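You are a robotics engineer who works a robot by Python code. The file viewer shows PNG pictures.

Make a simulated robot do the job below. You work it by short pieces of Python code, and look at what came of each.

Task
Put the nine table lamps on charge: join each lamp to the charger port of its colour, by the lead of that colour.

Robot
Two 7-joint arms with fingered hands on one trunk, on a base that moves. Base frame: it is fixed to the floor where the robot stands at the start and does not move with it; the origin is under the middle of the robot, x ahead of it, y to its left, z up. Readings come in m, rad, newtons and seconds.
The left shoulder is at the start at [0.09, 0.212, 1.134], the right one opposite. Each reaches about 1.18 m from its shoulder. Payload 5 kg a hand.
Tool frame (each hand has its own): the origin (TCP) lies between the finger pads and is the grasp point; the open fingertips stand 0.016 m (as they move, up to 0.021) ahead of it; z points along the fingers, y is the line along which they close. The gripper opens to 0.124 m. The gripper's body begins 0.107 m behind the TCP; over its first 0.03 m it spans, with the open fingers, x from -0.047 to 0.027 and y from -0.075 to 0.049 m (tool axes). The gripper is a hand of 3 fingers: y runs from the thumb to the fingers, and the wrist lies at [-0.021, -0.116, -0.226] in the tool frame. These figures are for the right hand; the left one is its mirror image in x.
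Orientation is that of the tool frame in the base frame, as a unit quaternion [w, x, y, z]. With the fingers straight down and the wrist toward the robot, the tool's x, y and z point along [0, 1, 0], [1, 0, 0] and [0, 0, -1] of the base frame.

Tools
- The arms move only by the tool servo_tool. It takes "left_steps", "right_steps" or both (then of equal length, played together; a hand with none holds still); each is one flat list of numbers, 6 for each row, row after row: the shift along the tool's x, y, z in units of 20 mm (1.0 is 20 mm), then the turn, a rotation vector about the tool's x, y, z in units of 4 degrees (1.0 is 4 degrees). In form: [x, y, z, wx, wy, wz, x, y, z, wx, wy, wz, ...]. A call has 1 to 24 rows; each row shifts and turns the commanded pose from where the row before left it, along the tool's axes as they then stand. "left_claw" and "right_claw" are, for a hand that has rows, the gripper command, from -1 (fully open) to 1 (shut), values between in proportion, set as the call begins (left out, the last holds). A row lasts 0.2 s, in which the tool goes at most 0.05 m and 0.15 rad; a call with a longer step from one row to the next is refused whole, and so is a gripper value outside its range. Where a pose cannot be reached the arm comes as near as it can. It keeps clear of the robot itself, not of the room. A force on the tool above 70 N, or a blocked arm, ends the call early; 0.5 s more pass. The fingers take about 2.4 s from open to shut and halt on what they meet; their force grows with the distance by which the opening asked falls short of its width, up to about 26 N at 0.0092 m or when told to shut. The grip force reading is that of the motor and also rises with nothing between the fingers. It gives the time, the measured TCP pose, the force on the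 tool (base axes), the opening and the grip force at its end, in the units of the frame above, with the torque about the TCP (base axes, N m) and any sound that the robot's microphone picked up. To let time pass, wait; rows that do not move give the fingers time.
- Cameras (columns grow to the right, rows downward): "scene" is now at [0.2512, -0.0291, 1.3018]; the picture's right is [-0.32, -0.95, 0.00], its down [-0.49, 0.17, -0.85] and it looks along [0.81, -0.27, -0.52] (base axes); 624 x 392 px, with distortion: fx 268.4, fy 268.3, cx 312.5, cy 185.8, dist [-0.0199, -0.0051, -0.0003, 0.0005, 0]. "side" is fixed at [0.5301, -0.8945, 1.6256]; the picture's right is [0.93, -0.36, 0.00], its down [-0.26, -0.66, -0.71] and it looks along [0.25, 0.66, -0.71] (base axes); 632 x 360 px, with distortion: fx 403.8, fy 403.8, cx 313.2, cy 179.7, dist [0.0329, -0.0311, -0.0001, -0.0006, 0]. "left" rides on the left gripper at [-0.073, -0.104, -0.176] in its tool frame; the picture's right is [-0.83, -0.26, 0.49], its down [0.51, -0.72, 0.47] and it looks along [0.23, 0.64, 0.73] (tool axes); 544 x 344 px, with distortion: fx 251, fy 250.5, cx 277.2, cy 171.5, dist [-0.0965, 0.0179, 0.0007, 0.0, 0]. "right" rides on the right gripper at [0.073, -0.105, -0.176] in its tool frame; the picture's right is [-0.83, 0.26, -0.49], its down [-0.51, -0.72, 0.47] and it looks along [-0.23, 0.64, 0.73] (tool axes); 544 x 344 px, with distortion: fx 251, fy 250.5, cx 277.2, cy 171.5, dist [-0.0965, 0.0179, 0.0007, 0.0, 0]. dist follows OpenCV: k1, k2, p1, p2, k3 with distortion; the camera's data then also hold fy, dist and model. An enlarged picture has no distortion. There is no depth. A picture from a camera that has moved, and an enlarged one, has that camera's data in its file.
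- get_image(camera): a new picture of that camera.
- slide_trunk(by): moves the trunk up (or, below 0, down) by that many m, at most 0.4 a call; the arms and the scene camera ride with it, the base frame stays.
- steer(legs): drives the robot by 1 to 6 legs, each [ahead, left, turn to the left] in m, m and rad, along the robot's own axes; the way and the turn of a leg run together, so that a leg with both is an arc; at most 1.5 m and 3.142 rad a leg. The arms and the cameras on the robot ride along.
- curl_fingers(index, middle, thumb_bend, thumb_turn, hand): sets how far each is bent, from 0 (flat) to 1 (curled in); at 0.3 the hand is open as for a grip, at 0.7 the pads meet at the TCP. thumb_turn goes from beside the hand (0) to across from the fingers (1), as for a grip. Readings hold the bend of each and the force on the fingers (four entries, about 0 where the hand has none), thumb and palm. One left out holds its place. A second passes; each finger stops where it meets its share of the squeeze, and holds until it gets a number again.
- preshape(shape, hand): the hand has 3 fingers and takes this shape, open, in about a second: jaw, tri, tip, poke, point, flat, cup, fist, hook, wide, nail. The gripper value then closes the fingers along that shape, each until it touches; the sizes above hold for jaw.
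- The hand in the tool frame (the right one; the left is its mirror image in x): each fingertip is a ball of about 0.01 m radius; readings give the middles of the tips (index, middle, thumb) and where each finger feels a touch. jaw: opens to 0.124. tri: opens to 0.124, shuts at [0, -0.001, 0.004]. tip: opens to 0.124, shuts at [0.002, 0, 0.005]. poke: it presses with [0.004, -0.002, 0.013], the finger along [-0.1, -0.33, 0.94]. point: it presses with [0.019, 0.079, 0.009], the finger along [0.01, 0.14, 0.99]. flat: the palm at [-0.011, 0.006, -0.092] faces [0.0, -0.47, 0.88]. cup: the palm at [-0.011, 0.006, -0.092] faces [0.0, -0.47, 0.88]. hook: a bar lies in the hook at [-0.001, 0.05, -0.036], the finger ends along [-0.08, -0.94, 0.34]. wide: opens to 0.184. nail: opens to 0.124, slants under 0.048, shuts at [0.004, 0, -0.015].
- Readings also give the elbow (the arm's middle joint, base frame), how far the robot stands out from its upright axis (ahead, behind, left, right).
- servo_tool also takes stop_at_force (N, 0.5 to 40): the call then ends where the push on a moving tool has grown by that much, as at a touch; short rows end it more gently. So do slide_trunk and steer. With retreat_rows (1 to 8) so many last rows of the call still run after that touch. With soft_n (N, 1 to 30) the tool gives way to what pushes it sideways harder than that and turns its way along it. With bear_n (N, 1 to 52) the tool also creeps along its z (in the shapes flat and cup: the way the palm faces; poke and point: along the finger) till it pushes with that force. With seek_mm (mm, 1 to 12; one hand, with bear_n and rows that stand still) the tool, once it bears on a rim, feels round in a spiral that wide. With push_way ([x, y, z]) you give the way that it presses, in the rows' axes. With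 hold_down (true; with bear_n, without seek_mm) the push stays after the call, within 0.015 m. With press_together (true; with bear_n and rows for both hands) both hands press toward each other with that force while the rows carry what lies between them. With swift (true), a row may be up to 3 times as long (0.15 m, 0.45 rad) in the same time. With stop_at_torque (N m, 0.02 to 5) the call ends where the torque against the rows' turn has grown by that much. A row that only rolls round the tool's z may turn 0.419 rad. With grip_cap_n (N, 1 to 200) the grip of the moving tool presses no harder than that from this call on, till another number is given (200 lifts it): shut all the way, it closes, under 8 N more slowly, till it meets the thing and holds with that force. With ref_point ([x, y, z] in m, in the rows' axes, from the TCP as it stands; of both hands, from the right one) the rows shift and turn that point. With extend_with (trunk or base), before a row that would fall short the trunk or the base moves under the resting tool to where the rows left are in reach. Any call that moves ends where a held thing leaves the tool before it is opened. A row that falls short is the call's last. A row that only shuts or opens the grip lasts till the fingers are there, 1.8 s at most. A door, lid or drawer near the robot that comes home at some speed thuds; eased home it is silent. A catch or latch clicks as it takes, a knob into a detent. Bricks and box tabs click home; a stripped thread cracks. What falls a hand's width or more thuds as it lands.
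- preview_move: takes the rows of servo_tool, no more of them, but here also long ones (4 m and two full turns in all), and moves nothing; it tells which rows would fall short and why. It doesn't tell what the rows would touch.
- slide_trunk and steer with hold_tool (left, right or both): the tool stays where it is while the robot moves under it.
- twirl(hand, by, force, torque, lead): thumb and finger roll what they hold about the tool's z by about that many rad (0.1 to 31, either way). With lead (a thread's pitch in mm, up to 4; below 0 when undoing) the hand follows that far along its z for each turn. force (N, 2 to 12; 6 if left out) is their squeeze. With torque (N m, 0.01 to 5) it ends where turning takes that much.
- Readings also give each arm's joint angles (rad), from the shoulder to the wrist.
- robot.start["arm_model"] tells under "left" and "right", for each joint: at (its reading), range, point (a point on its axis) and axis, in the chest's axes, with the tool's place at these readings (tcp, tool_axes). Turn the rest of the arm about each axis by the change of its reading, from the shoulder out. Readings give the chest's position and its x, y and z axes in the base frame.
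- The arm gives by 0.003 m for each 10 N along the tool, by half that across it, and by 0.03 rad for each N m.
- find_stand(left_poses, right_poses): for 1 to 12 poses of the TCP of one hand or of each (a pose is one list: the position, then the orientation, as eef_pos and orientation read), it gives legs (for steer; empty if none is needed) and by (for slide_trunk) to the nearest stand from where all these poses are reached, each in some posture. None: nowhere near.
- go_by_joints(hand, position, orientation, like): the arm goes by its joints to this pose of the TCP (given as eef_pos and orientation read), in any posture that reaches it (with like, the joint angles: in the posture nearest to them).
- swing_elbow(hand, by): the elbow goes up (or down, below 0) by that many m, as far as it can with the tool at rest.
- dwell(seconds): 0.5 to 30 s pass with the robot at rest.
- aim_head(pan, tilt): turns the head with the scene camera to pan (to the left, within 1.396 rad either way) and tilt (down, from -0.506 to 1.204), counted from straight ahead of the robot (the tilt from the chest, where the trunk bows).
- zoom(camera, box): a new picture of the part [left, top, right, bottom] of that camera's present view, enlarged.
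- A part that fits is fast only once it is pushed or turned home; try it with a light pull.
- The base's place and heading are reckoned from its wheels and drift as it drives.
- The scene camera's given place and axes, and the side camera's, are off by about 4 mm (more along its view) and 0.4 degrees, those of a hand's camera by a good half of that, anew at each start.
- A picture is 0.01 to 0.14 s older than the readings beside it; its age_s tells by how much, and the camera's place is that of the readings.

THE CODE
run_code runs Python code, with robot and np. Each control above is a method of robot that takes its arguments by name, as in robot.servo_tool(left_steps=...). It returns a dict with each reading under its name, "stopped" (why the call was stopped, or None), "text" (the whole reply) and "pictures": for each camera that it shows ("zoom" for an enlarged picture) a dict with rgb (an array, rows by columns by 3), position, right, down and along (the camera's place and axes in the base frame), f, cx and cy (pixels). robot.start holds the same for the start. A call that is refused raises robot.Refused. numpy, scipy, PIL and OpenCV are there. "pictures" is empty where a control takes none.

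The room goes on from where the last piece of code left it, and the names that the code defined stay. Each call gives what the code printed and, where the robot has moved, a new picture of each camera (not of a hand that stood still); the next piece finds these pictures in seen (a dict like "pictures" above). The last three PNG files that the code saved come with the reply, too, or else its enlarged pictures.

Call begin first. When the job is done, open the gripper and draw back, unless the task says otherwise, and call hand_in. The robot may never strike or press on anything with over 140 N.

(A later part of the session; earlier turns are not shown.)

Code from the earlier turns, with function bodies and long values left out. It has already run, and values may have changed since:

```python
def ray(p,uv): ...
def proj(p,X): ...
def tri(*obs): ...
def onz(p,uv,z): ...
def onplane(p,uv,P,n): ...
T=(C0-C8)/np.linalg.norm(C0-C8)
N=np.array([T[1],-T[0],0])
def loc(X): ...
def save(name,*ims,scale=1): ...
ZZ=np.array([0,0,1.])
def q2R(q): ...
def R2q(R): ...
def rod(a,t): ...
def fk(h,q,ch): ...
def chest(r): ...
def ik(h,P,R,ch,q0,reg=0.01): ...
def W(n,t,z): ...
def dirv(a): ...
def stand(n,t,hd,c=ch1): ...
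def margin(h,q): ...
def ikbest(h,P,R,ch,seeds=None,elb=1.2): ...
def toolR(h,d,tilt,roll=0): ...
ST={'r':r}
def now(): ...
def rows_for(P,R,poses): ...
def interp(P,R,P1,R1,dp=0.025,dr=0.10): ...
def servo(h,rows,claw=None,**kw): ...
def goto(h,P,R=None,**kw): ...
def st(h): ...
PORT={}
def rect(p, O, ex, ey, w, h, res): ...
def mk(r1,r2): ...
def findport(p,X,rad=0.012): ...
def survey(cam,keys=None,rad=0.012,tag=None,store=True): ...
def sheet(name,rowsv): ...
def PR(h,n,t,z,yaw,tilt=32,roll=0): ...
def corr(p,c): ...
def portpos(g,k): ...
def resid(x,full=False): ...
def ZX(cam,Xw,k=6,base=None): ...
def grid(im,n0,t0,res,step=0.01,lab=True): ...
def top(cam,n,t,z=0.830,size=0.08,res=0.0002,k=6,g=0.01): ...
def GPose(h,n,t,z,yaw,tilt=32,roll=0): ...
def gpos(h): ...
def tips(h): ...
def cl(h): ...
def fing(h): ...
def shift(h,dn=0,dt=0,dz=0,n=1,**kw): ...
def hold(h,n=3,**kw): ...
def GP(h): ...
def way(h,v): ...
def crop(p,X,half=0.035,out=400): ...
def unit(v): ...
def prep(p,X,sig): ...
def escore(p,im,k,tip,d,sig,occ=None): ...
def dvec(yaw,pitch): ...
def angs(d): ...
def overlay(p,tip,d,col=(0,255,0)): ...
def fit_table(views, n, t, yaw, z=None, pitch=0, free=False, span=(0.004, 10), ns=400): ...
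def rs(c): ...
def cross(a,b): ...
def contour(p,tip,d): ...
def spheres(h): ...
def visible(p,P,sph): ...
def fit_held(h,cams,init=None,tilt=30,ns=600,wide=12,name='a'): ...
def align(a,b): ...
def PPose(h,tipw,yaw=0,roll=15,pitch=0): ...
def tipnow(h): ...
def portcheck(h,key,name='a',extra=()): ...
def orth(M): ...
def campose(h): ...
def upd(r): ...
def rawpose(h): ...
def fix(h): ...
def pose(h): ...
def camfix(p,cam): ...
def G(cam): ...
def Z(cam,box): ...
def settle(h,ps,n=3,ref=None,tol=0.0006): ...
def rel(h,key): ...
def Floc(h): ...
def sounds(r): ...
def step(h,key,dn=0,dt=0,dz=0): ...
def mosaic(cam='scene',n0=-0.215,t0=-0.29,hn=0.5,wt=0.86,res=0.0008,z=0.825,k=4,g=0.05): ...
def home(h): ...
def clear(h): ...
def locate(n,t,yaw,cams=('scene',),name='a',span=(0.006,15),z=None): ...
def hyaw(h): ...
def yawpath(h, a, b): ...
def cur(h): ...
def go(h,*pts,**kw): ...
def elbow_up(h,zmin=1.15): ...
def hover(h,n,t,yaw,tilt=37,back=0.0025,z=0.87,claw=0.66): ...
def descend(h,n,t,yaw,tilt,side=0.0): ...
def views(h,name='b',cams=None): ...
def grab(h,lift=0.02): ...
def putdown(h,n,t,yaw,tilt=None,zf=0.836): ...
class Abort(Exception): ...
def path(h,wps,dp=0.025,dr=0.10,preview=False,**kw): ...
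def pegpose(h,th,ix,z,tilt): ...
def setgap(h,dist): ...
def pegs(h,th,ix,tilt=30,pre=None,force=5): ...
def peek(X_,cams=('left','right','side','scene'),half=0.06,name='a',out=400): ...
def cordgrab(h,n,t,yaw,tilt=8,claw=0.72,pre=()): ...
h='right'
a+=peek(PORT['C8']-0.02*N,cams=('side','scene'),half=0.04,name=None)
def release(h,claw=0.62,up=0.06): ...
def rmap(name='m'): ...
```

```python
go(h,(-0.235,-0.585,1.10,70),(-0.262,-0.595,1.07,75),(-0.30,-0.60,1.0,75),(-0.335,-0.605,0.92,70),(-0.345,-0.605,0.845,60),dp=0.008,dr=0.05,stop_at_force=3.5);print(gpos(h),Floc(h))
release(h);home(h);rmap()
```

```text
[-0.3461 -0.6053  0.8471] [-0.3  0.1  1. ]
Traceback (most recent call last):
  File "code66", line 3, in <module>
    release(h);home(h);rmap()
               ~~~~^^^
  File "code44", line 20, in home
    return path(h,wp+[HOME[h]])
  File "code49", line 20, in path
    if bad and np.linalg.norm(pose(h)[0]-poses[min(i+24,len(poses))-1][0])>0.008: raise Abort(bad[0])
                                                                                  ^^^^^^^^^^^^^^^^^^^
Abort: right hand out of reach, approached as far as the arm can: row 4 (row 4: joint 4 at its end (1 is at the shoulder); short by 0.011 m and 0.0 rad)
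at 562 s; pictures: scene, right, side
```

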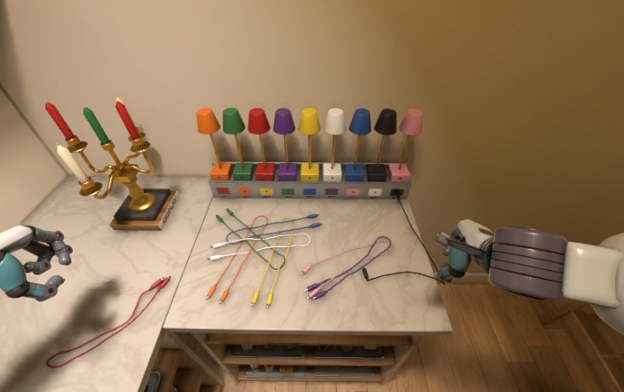

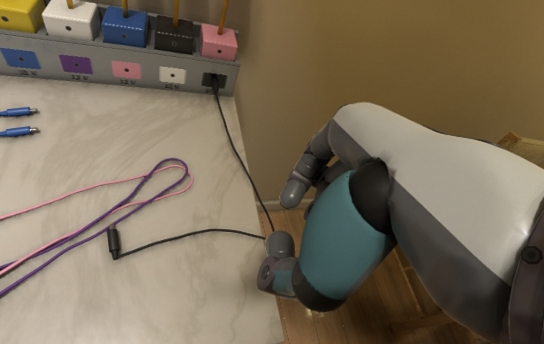

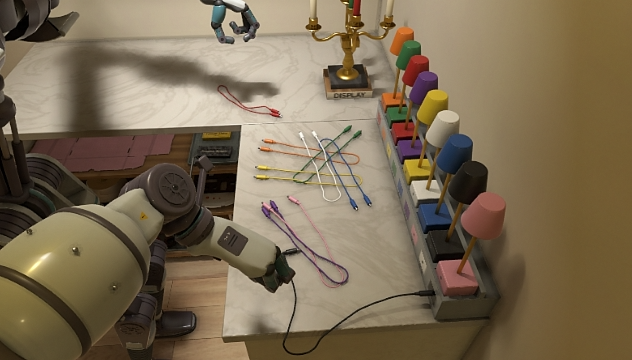

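```python
HOMEP={'right':(-0.29,-0.82,1.08,70,20,0),'left':(-0.40,0.17,1.03,-70,20,0)}
def home(h):
    c=cur(h);H=HOMEP[h];pts=[]
    if c[2]<0.93:pts.append((min(c[0],-0.10),c[1],0.94))
    if h=='right':pts.append((-0.27,(c[1]+H[1])/2,0.99,(c[3]+H[3])/2,20,0))
    elif c[1]<0.0:pts.append((-0.33,0.0,0.98,(c[3]+H[3])/2,20,0))
    r=go(h,*pts,H)
    if h=='left' and ST['r']['left_elbow'][2]>1.38:upd(robot.swing_elbow(hand=h,by=float(1.34-ST['r']['left_elbow'][2])))
    return r
home(h);st(h)
def fmap(name='m',res=0.0008): save(name,mosaic(res=res))
fmap()
```

```text
right tcp [-0.2873 -0.8164  1.064 ] q [ 1.36  1.78 -1.32  2.16  1.17 -0.67  1.08] elb [-0.84 -1.    1.38] F [-0.4, -0.7, 0.4] open 0.0236 ff 0.1 chest z 1.3441
at 565 s; pictures: scene, right, side, m.png
```

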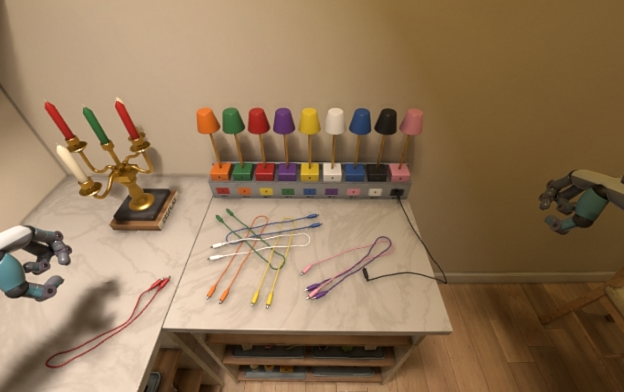

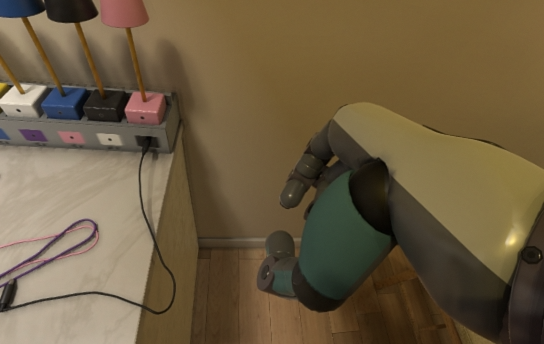

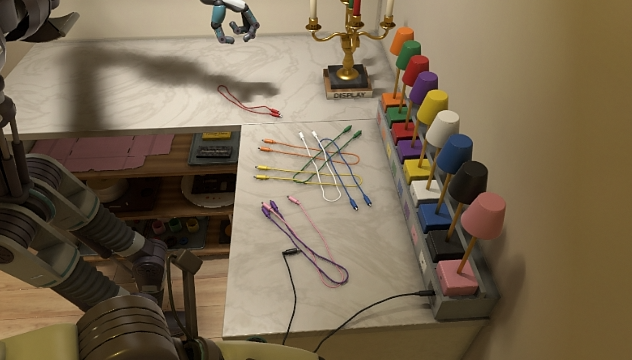

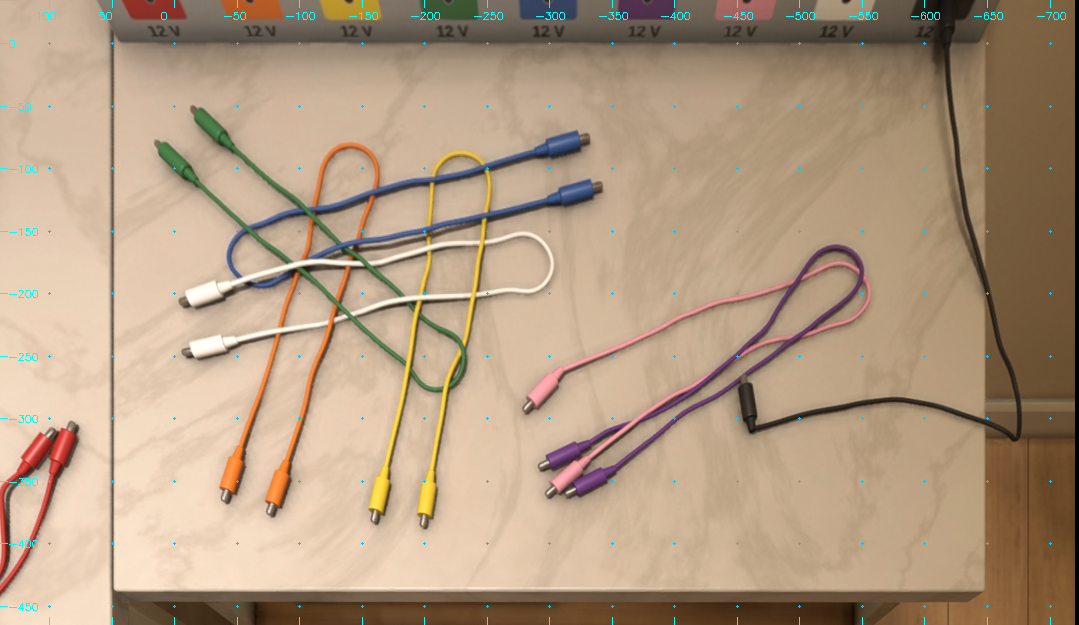

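```python
save('m',mosaic(n0=-0.19,t0=-0.18,hn=0.22,wt=0.28,res=0.0004,k=6,g=0.02))
cordgrab(h,-0.178,-0.3025,180,tilt=8,pre=[(-0.25,-0.55,0.98,120,15,0)]);st(h);print(cl(h))
```

```text
STOPPED stopped in row 15 (right hand): the force on the tool changed by as much as was asked; the commanded pose now lies on the row's line, as far along as 
down at [-0.1778 -0.3033  0.8304]
tips [0.0051, 0.019, -0.0146] [0.0028, -0.02, -0.016] ff [0.0, 0.0, 0.0, 0.1, 0.9, 0.0] touch [None, None, [-0.0034, -0.012, -0.0051]] open 0.0157 grip 0.0 F [-0.12, 0.36, 1.2]
right tcp [-0.1761 -0.3029  0.8387] q [ 1.35  0.56 -1.43  1.47  1.73 -1.   -0.8 ] elb [-0.41 -0.75  1.14] F [0.2, -0.2, 0.6] open 0.0 ff 11.1 chest z 1.3449
{'table': 0.142, 'lamps': 0.053, 'candles': 0.46, 'shelf': 0.902}
at 587 s; pictures: scene, right, side, m.png, a.png
```

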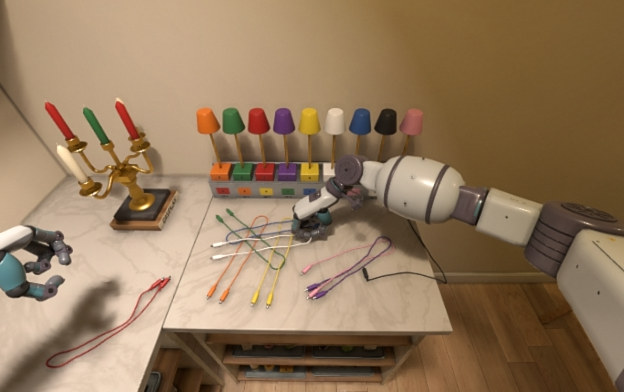

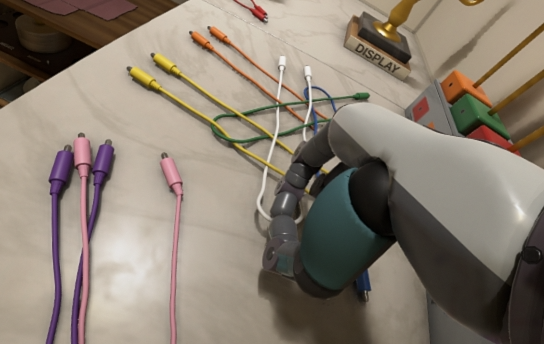

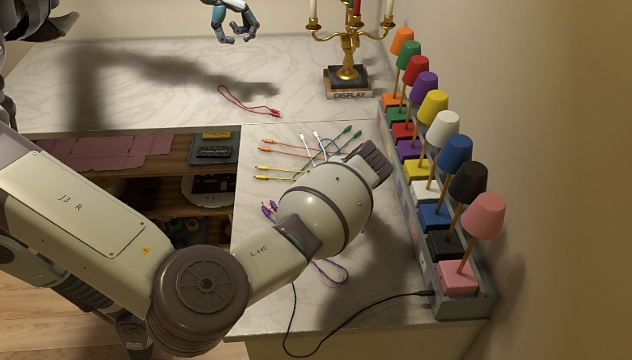

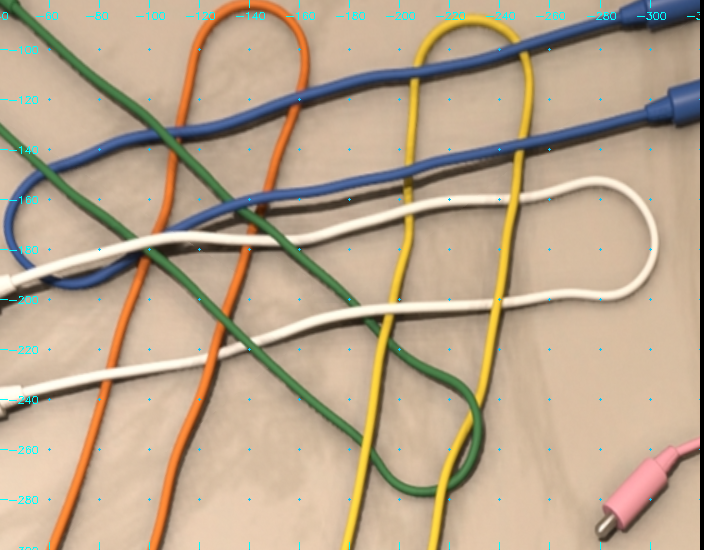

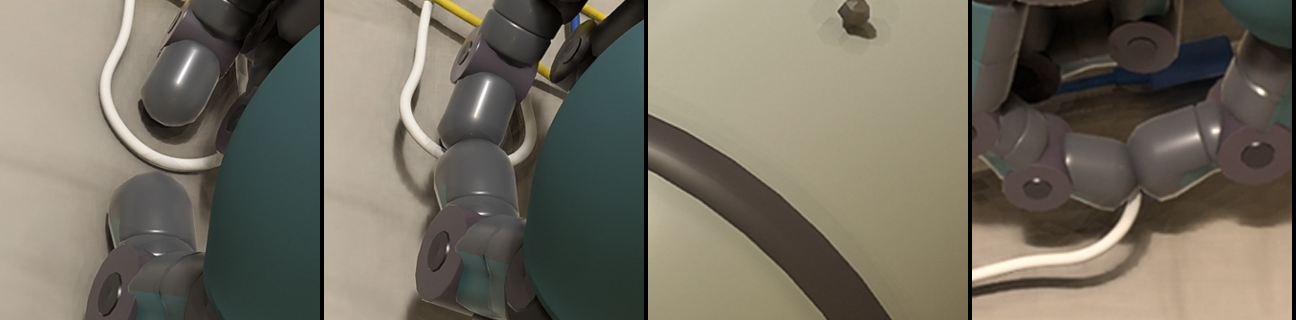

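```python
go('right',(-0.18,-0.306,0.853,180,0,0),dp=0.005,dr=0.04);print(cl('right'))
def balance(h,target=3.0,n=8):
    for i in range(n):
        hold(h,2);f=ST['r'][h+'_finger forces'];fi,ft_=f[0],f[4]
        if min(fi,ft_)>target*0.6 and max(fi,ft_)<target*2.5:break
        a,_,b=tips(h);a=W(*a);b=W(*b);L=np.linalg.norm(a-b)
        di=np.clip((target-fi)*0.0005,-0.001,0.0015);dt_=np.clip((target-ft_)*0.0005,-0.001,0.0015)
        P,R=pose(h);Q=align(unit(a-b),unit(a-b-ZZ*(di-dt_)));m=(a+b)/2
        servo(h,rows_for(P,R,[(m+Q@(P-m)-ZZ*(di+dt_)/2,Q@R)]))
    print([x.round(4) for x in tips(h)[::2]]);fing(h)
upd(robot.preshape(shape='tip',hand='left'))
pegs('left',(-0.258,-0.187),(-0.139,-0.111),20,pre=[PR('left',-0.30,-0.02,0.98,-60,20)],force=3);balance('left')
a=peek(W(-0.258,-0.187,0.83),cams=('right','left'),half=0.04,name=None,out=300)+peek(W(-0.139,-0.111,0.83),cams=('right','left'),half=0.04,name=None,out=300);save('a',*a)
```

```text
{'table': 0.147, 'lamps': 0.085, 'candles': 0.465, 'shelf': 0.901}
left tcp [-0.1955 -0.1468  0.9332] q [ 1.46  0.96 -1.63  2.18  0.44 -1.33  2.09] elb [-0.52  0.27  1.23] F [0.3, -0.1, -0.3] open 0.1166 ff 0.2 chest z 1.3446
{'table': 0.222, 'lamps': 0.26, 'candles': 0.189, 'shelf': 0.24}
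STOPPED stopped in row 13 (left hand): the force on the tool changed by as much as was asked; the commanded pose now lies on the row's line, as far along as t
[array([-0.1408, -0.1119,  0.8357]), array([-0.2606, -0.1866,  0.8366])]
tips [-0.0007, 0.0685, 0.0043] [0.0006, -0.0726, 0.0014] ff [0.1, 0.1, 0.1, 0.1, 0.0, 0.0] touch None open 0.1152 grip 0.0 F [0.64, 0.06, 1.98]
[array([-0.1445, -0.116 ,  0.832 ]), array([-0.2554, -0.1848,  0.8332])]
tips [-0.0009, 0.0607, 0.0051] [-0.0007, -0.0698, 0.0018] ff [0.0, 0.1, 0.1, 0.0, 0.0, 0.1] touch None open 0.1033 grip 0.2 F [-0.5, 2.5, 20.3]
at 615 s; pictures: scene, right, left, side, a.png
```

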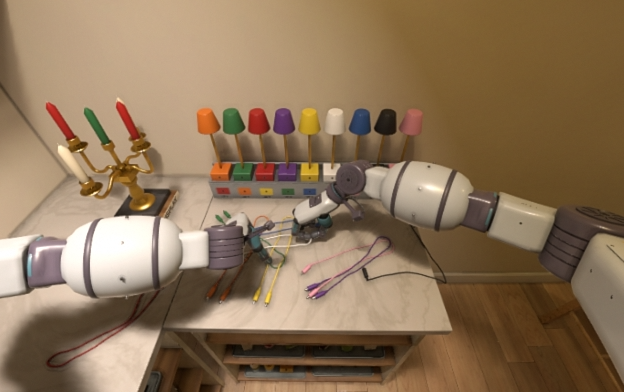

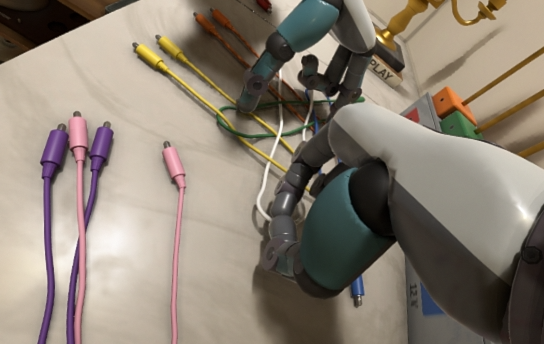

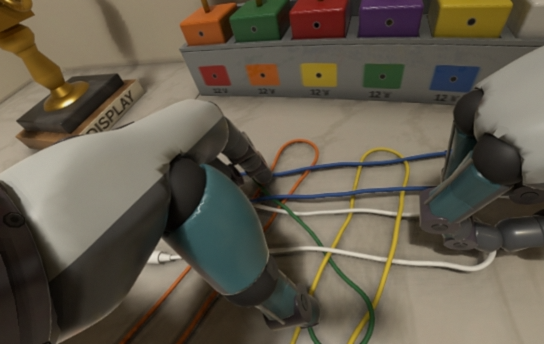

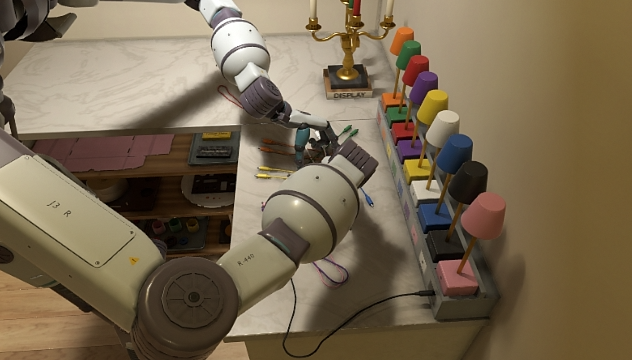

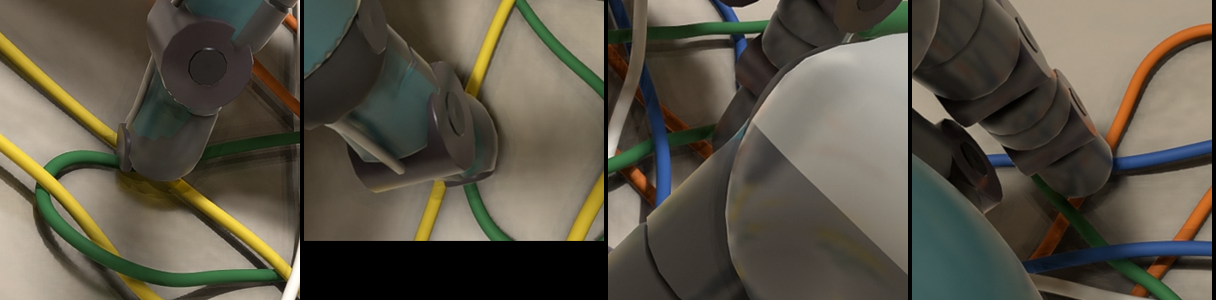

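```python
def press_to(h,F,n=6):
    for i in range(n):
        hold(h,3);f=Floc(h)[2]
        if abs(f-F)<2:break
        shift(h,dz=float(np.clip((f-F)*0.00035,-0.002,0.003)))
    print('press',Floc(h),ST['r'][h+'_wrist_torque'])
press_to('left',9)
h='right';ims=[]
for p_ in [(-0.185,-0.37,0.86,170,0),(-0.185,-0.44,0.87,160,0),(-0.18,-0.50,0.875,150,0)]:
    r=go(h,p_,dp=0.006,dr=0.04,stop_at_force=3.5);hold(h,3);print(gpos(h),Floc(h))
    ims.append(Z('left',[230,120,544,330])['rgb'])
    if r['stopped']:break
save('a',*ims)
```

```text
press [-0.8  1.  10.7] [-0.03, -0.1, -0.31]
[-0.1859 -0.3683  0.8591] [ 0.   0.5 -0.2]
[-0.1845 -0.4405  0.8691] [-0.1  1.  -0.3]
[-0.1788 -0.5008  0.8752] [ 0.1  1.3 -0.3]
at 634 s; pictures: scene, right, side, a.png
```

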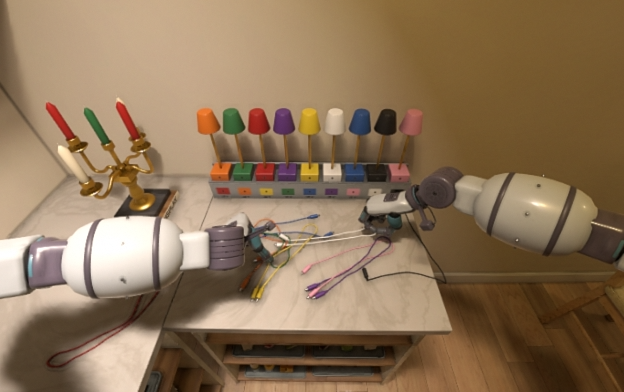

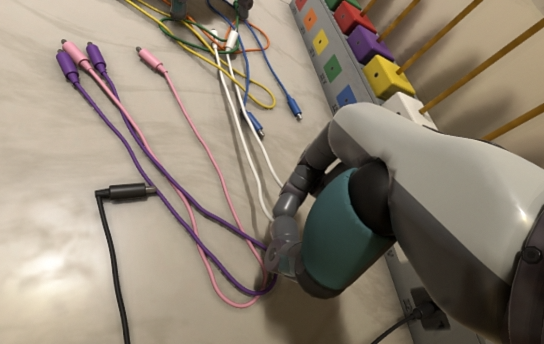

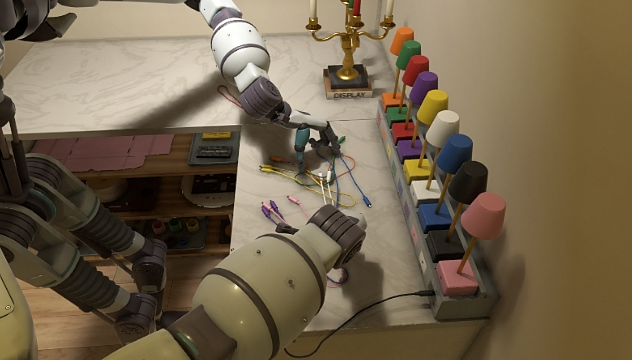

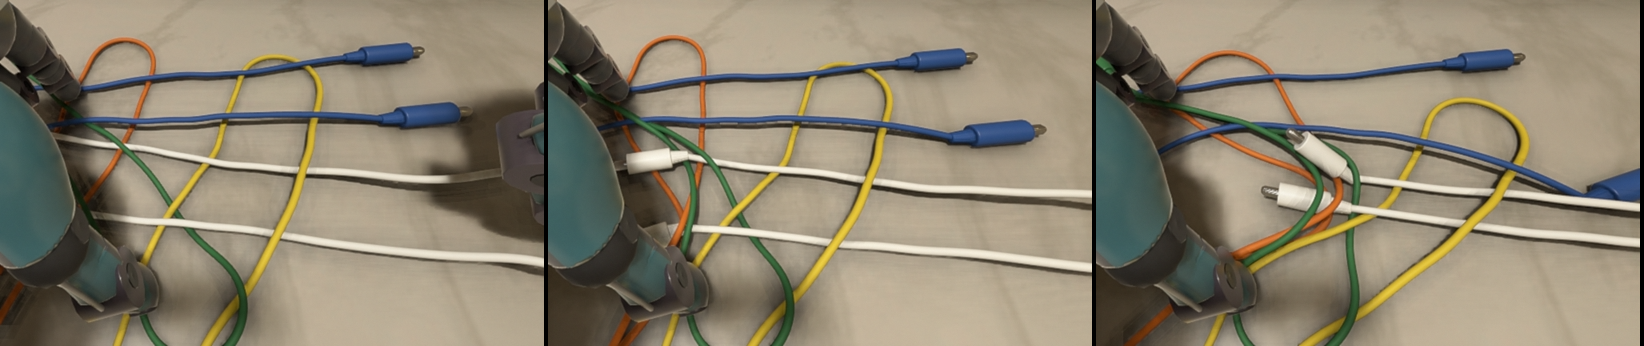

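```python
ims=[]
for p_ in [(-0.18,-0.53,0.88,145,0),(-0.18,-0.56,0.885,140,0),(-0.18,-0.59,0.89,135,0)]:
    r=go(h,p_,dp=0.004,dr=0.04,stop_at_force=3.5);hold(h,3);print(gpos(h),Floc(h))
    ims.append(Z('left',[230,120,544,330])['rgb'])
    if r['stopped']:break
save('a',*ims)
```

```text
[-0.1797 -0.5302  0.8789] [-0.2  1.  -0.2]
[-0.1806 -0.5594  0.8867] [-0.   1.5 -0.2]
[-0.1804 -0.59    0.8884] [ 0.1  0.  -0.3]
at 646 s; pictures: scene, right, side, a.png
```

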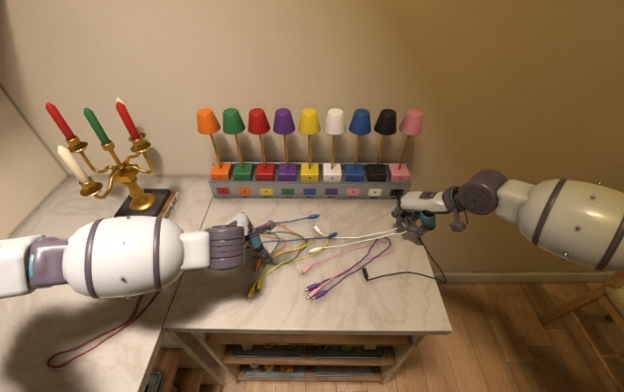

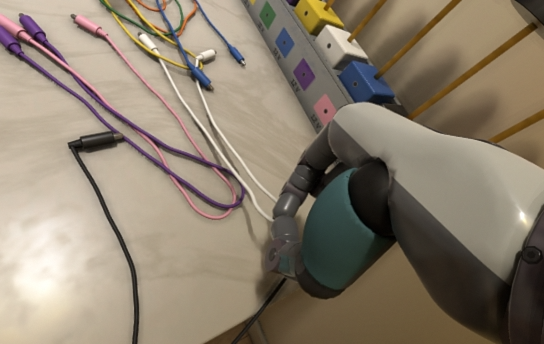

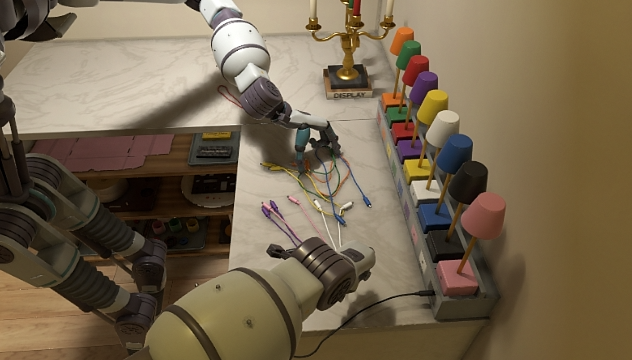

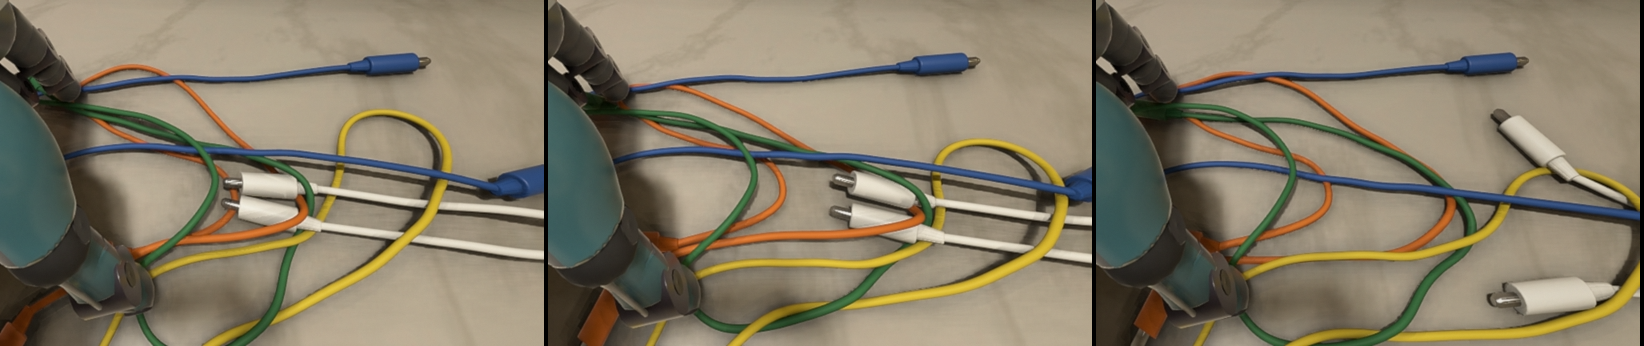

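```python
ims=[]
for p_ in [(-0.18,-0.63,0.895,130,0),(-0.175,-0.67,0.90,125,0),(-0.17,-0.71,0.905,120,0)]:
    r=go(h,p_,dp=0.005,dr=0.04,stop_at_force=3.5);hold(h,3);print(gpos(h),Floc(h))
    ims+=peek(W(-0.19,-0.33,0.83),cams=('scene',),half=0.13,name=None,out=440)
    if r['stopped']:break
save('a',*ims)
```

```text
[-0.18   -0.6283  0.8961] [-0.4 -0.   0. ]
[-0.1757 -0.6717  0.8995] [ 0. -0.  0.]
[-0.1698 -0.7097  0.9044] [-0.  -0.2  0.1]
at 658 s; pictures: scene, right, side, a.png
```

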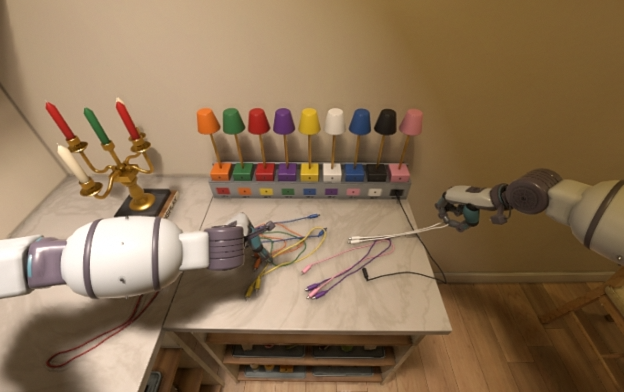

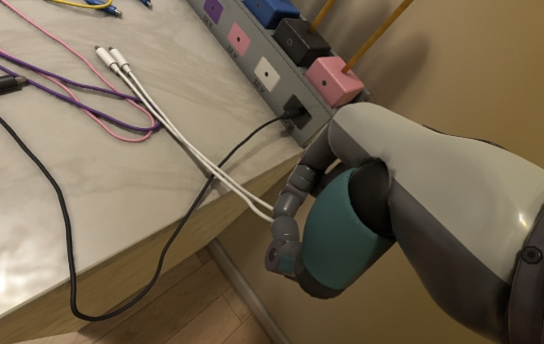

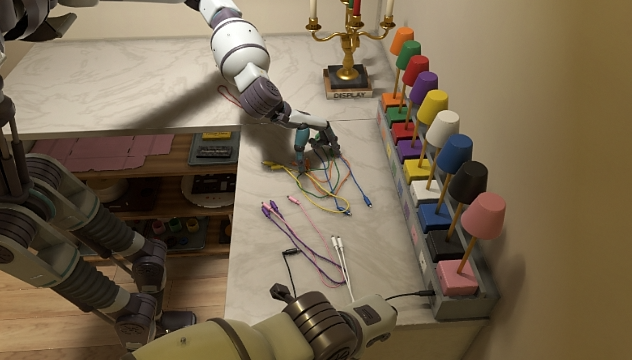

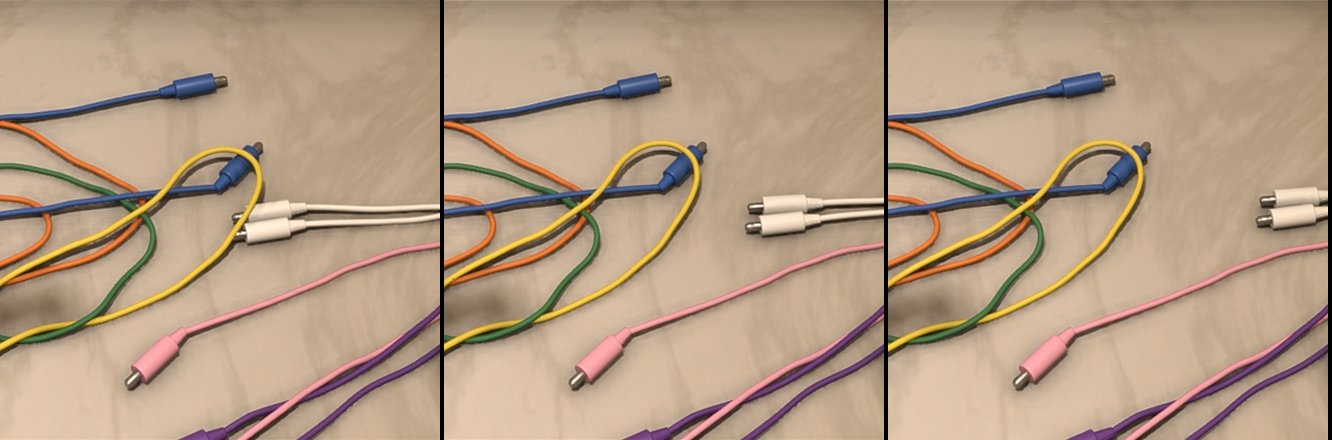

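```python
def unpeg(h):
    for i in range(3):
        if gpos(h)[2]<0.89: shift(h,dz=0.91-gpos(h)[2],n=8)
unpeg('left');home('left')
h='right'
go(h,(-0.19,-0.64,1.02,110,10,0),(-0.22,-0.52,1.13,100,10,0),(-0.25,-0.47,1.18,95,10,0),dp=0.012,dr=0.06);hold(h,4);st(h)
print(path(h,yawpath(h,cur(h),(-0.385,-0.43,1.17,130,10,0))+[GPose(h,-0.385,-0.52,1.03,130,10),GPose(h,-0.385,-0.66,0.86,130,10)],preview=True))
```

```text
right tcp [-0.2492 -0.4713  1.1651] q [ 1.58  1.09 -1.16  2.33  1.08 -1.37  1.2 ] elb [-0.54 -0.93  1.29] F [0.0, 0.7, -0.6] open 0.0 ff 11.6 chest z 1.3453
every row is in reach
right fingertips at the last pose, as now bent (base frame): [[0.539, -0.517, 0.86], [0.542, -0.547, 0.912], [0.526, -0.527, 0.861]]
at 676 s; pictures: scene, right, left, side
```

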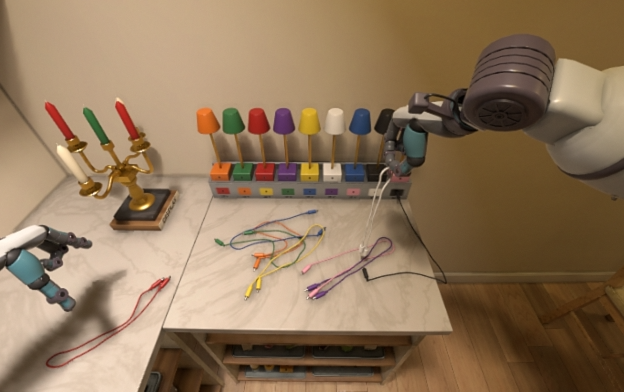

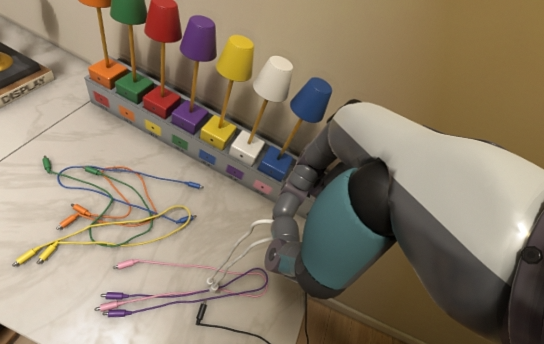

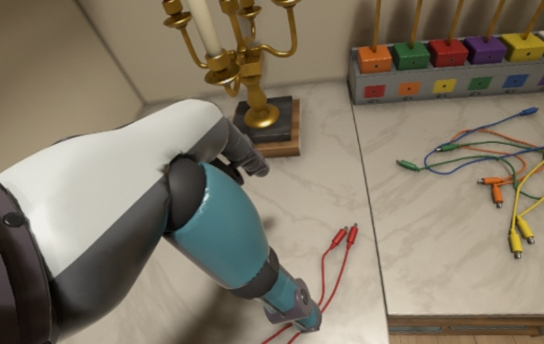

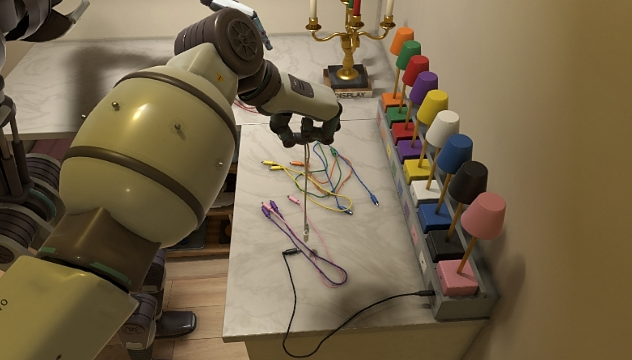

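```python
go(h,(-0.32,-0.43,1.175,130,10,0),(-0.375,-0.40,1.165,150,10,0),dp=0.01,dr=0.06);hold(h,5);st(h)
go(h,(-0.378,-0.41,1.125,155,10,0),(-0.378,-0.49,1.04,160,10,0),(-0.37,-0.59,0.93,165,10,0),(-0.355,-0.65,0.845,165,10,0),dp=0.008,dr=0.06);st(h)
release(h);home(h);fmap()
```

```text
right tcp [-0.3726 -0.4005  1.1493] q [ 1.53  1.09 -1.15  2.38  1.58 -1.11  0.28] elb [-0.54 -0.93  1.28] F [-0.2, -1.1, -0.5] open 0.0 ff 11.7 chest z 1.3469
['heard: thud']
right tcp [-0.353  -0.6499  0.8303] q [ 1.07  1.32 -1.32  1.88  1.93 -0.84 -1.03] elb [-0.67 -0.98  1.24] F [-0.3, 0.9, -0.2] open 0.0 ff 11.6 chest z 1.3443
['heard: thud, thud']
at 706 s; pictures: scene, right, side, m.png
```

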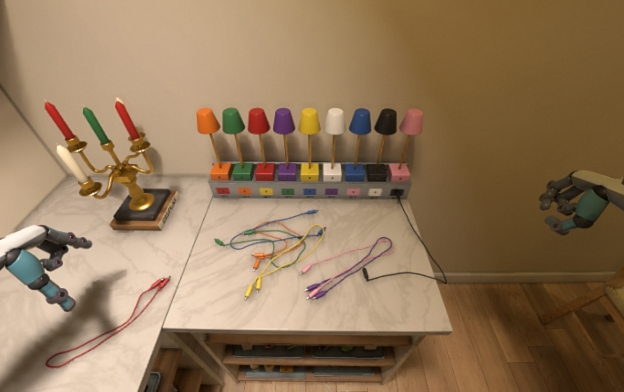

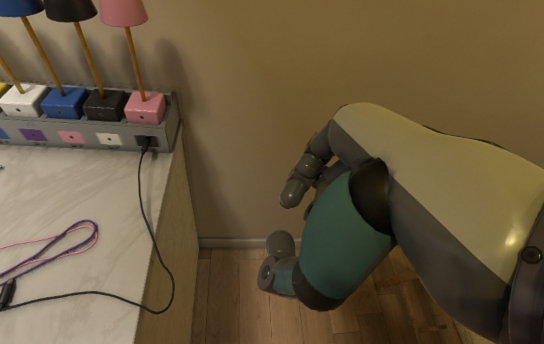

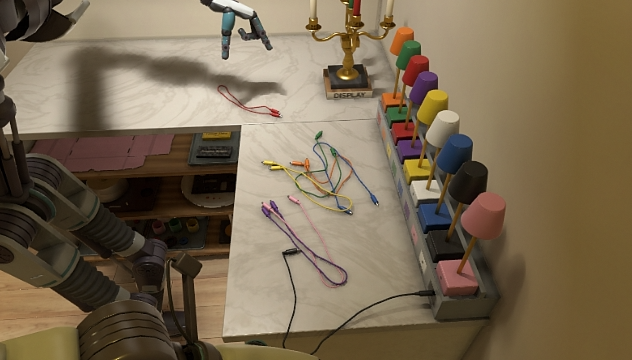

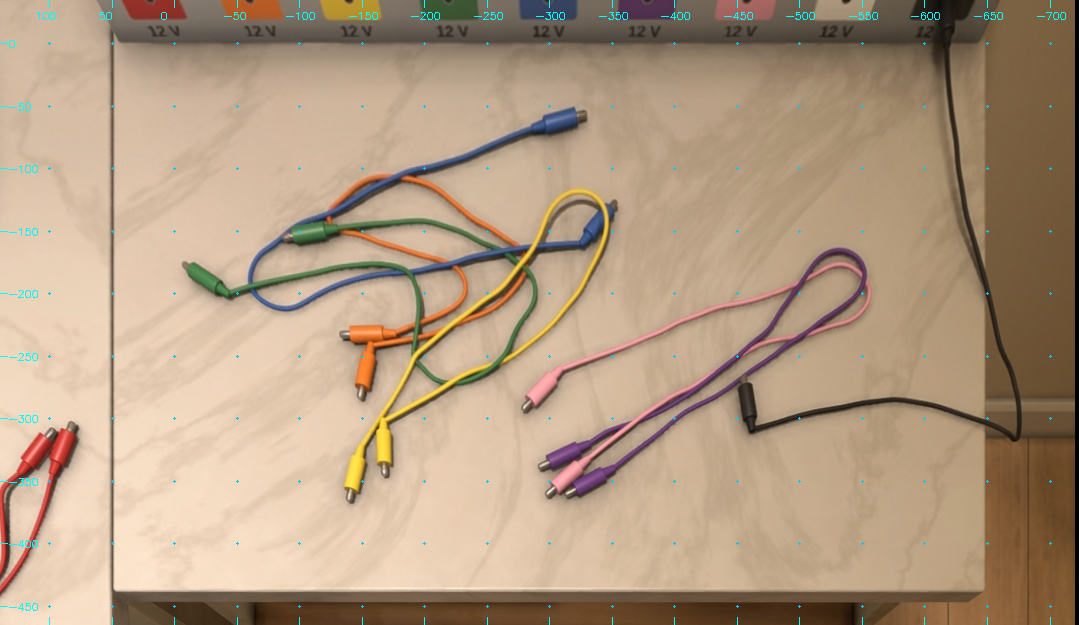

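```python
upd(robot.aim_head(pan=-0.4,tilt=1.2));p=G('scene')
save('a',p['rgb'],Z('scene',[200,100,440,250])['rgb'])
```

```text
at 710 s; pictures: scene, side, a.png
```

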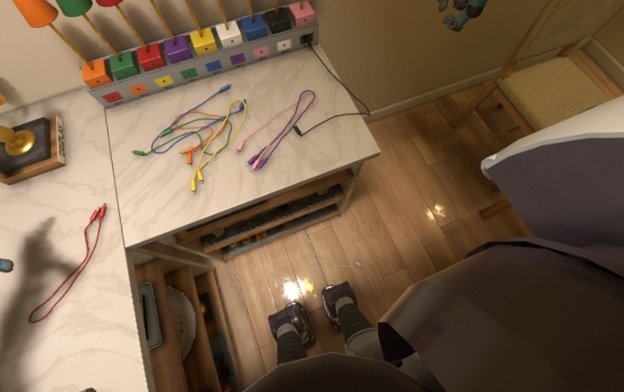

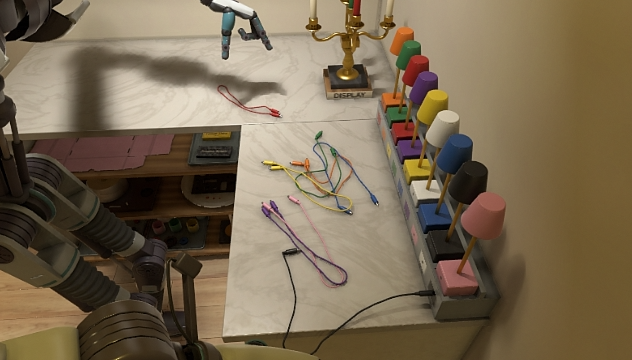

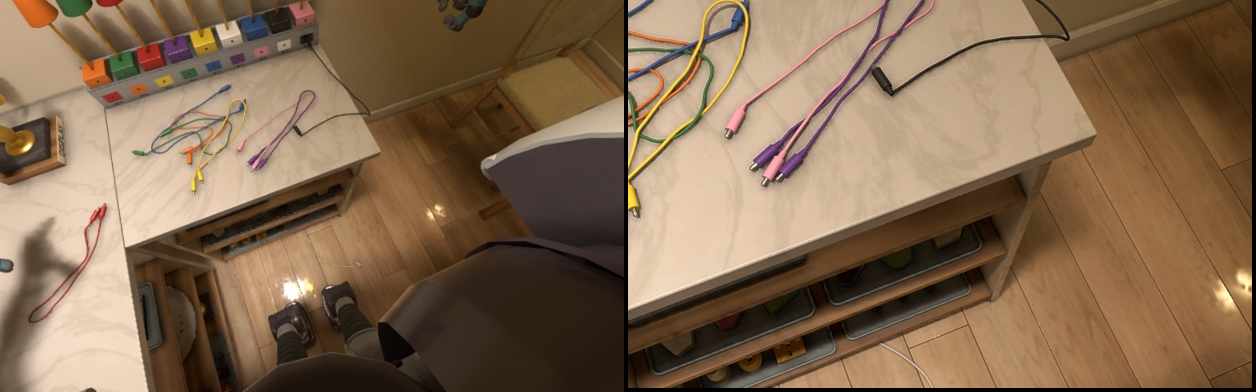

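```python
a=Z('scene',[275,215,385,284])
save('a',a['rgb'],mosaic(n0=-0.50,t0=-0.45,hn=0.5,wt=0.5,res=0.001,z=0.003,k=6))
for uv in [(340,213),(222,262),(335,284),(290,304)]: print(uv,loc(onz(p,uv,0.0)))
```

```text
(340, 213) [-0.3754 -0.6407  0.    ]
(222, 262) [-0.3841  0.0545  0.    ]
(335, 284) [-0.713  -0.4592  0.    ]
(290, 304) [-0.7142 -0.2095  0.    ]
at 712 s; pictures: a.png
```

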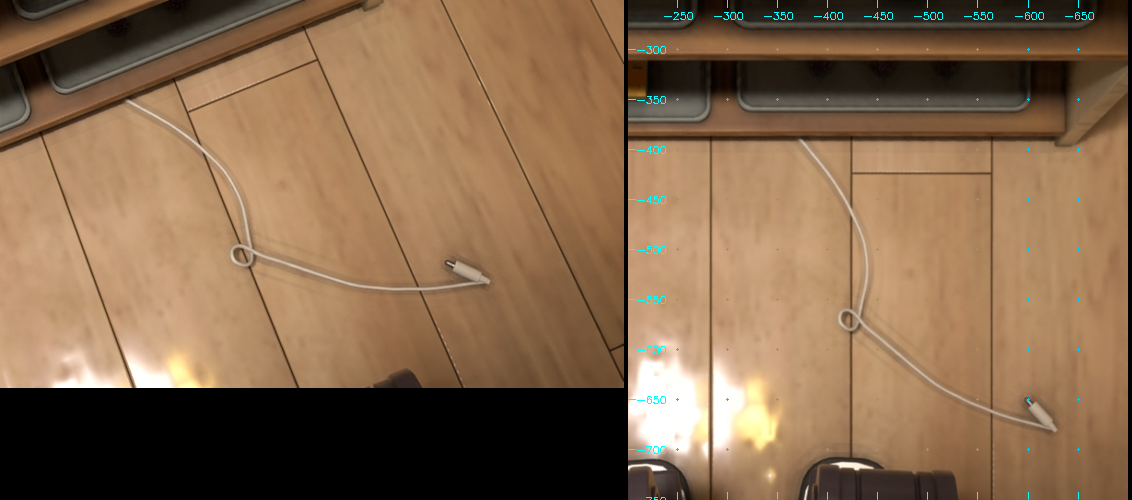

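```python
ps=GPose('right',-0.665,-0.612,0.011,42,37);ps2=GPose('right',-0.665,-0.612,0.15,42,37)
r=robot.find_stand(right_poses=[list(map(float,ps[0]))+R2q(ps[1]),list(map(float,ps2[0]))+R2q(ps2[1])]);print(r['text'])
upd(robot.aim_head(pan=-1.39,tilt=0.75));p1=G('scene');upd(robot.aim_head(pan=1.39,tilt=0.75));p2=G('scene');upd(robot.aim_head(pan=0,tilt=0.75))
save('a',p1['rgb'],p2['rgb']);print(ST['r']['stands out'])
```

```text
legs: []
by: -0.5
[0.604, 0.26, 0.747, 0.764]
at 721 s; pictures: scene, side, a.png
```

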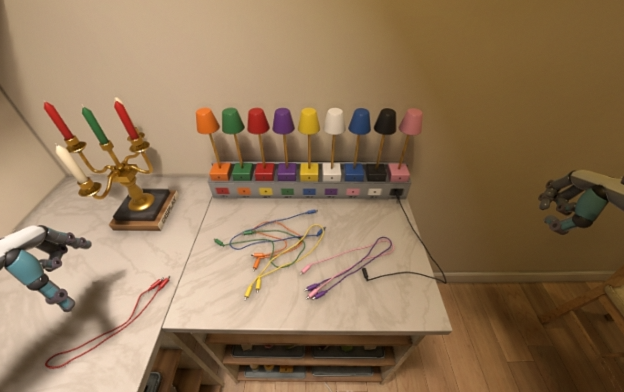

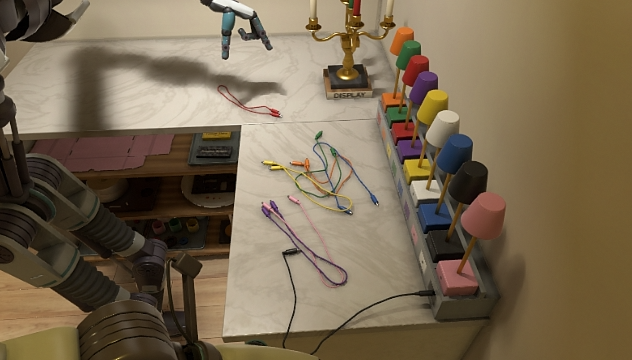

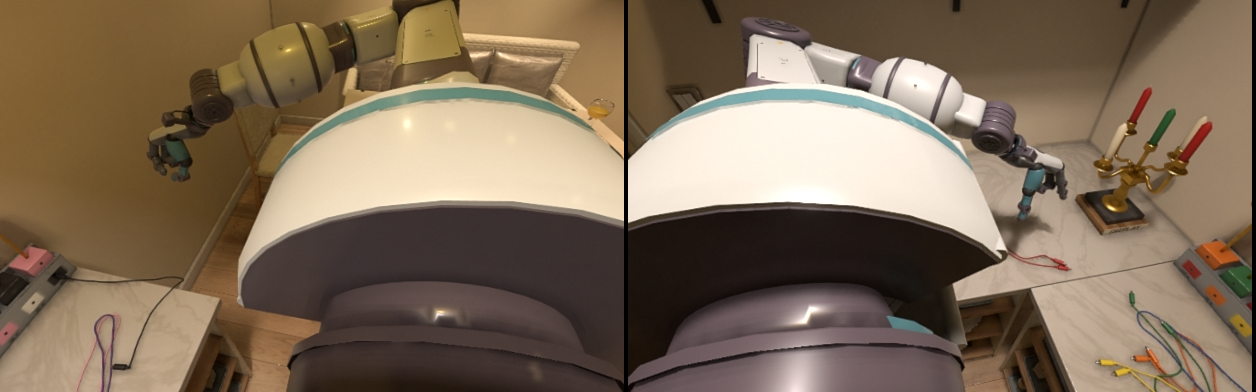

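```python
h='right'
w=yawpath(h,cur(h),(-0.42,-0.95,1.05,-15,0,-15));print(path(h,w,preview=True))
path(h,w);hold(h,2);st(h);p=G('right')
save('a',grid(rect(p,W(-0.9,-1.2,0),-T,-N,700,700,0.003),-0.9,-1.2,0.003,0.2),grid(rect(p,W(-0.9,-1.2,0.74),-T,-N,700,700,0.003),-0.9,-1.2,0.003,0.2))
```

```text
every row is in reach
right fingertips at the last pose, as now bent (base frame): [[0.402, -0.808, 1.056], [0.407, -0.767, 1.09], [0.424, -0.77, 1.046]]
right tcp [-0.4247 -0.9535  1.0363] q [ 0.92  1.62 -0.97  2.21  0.84 -2.01  2.42] elb [-0.76 -1.01  1.35] F [-0.1, 0.0, -0.3] open 0.0238 ff 0.1 chest z 1.347
at 729 s; pictures: scene, right, side, a.png
```

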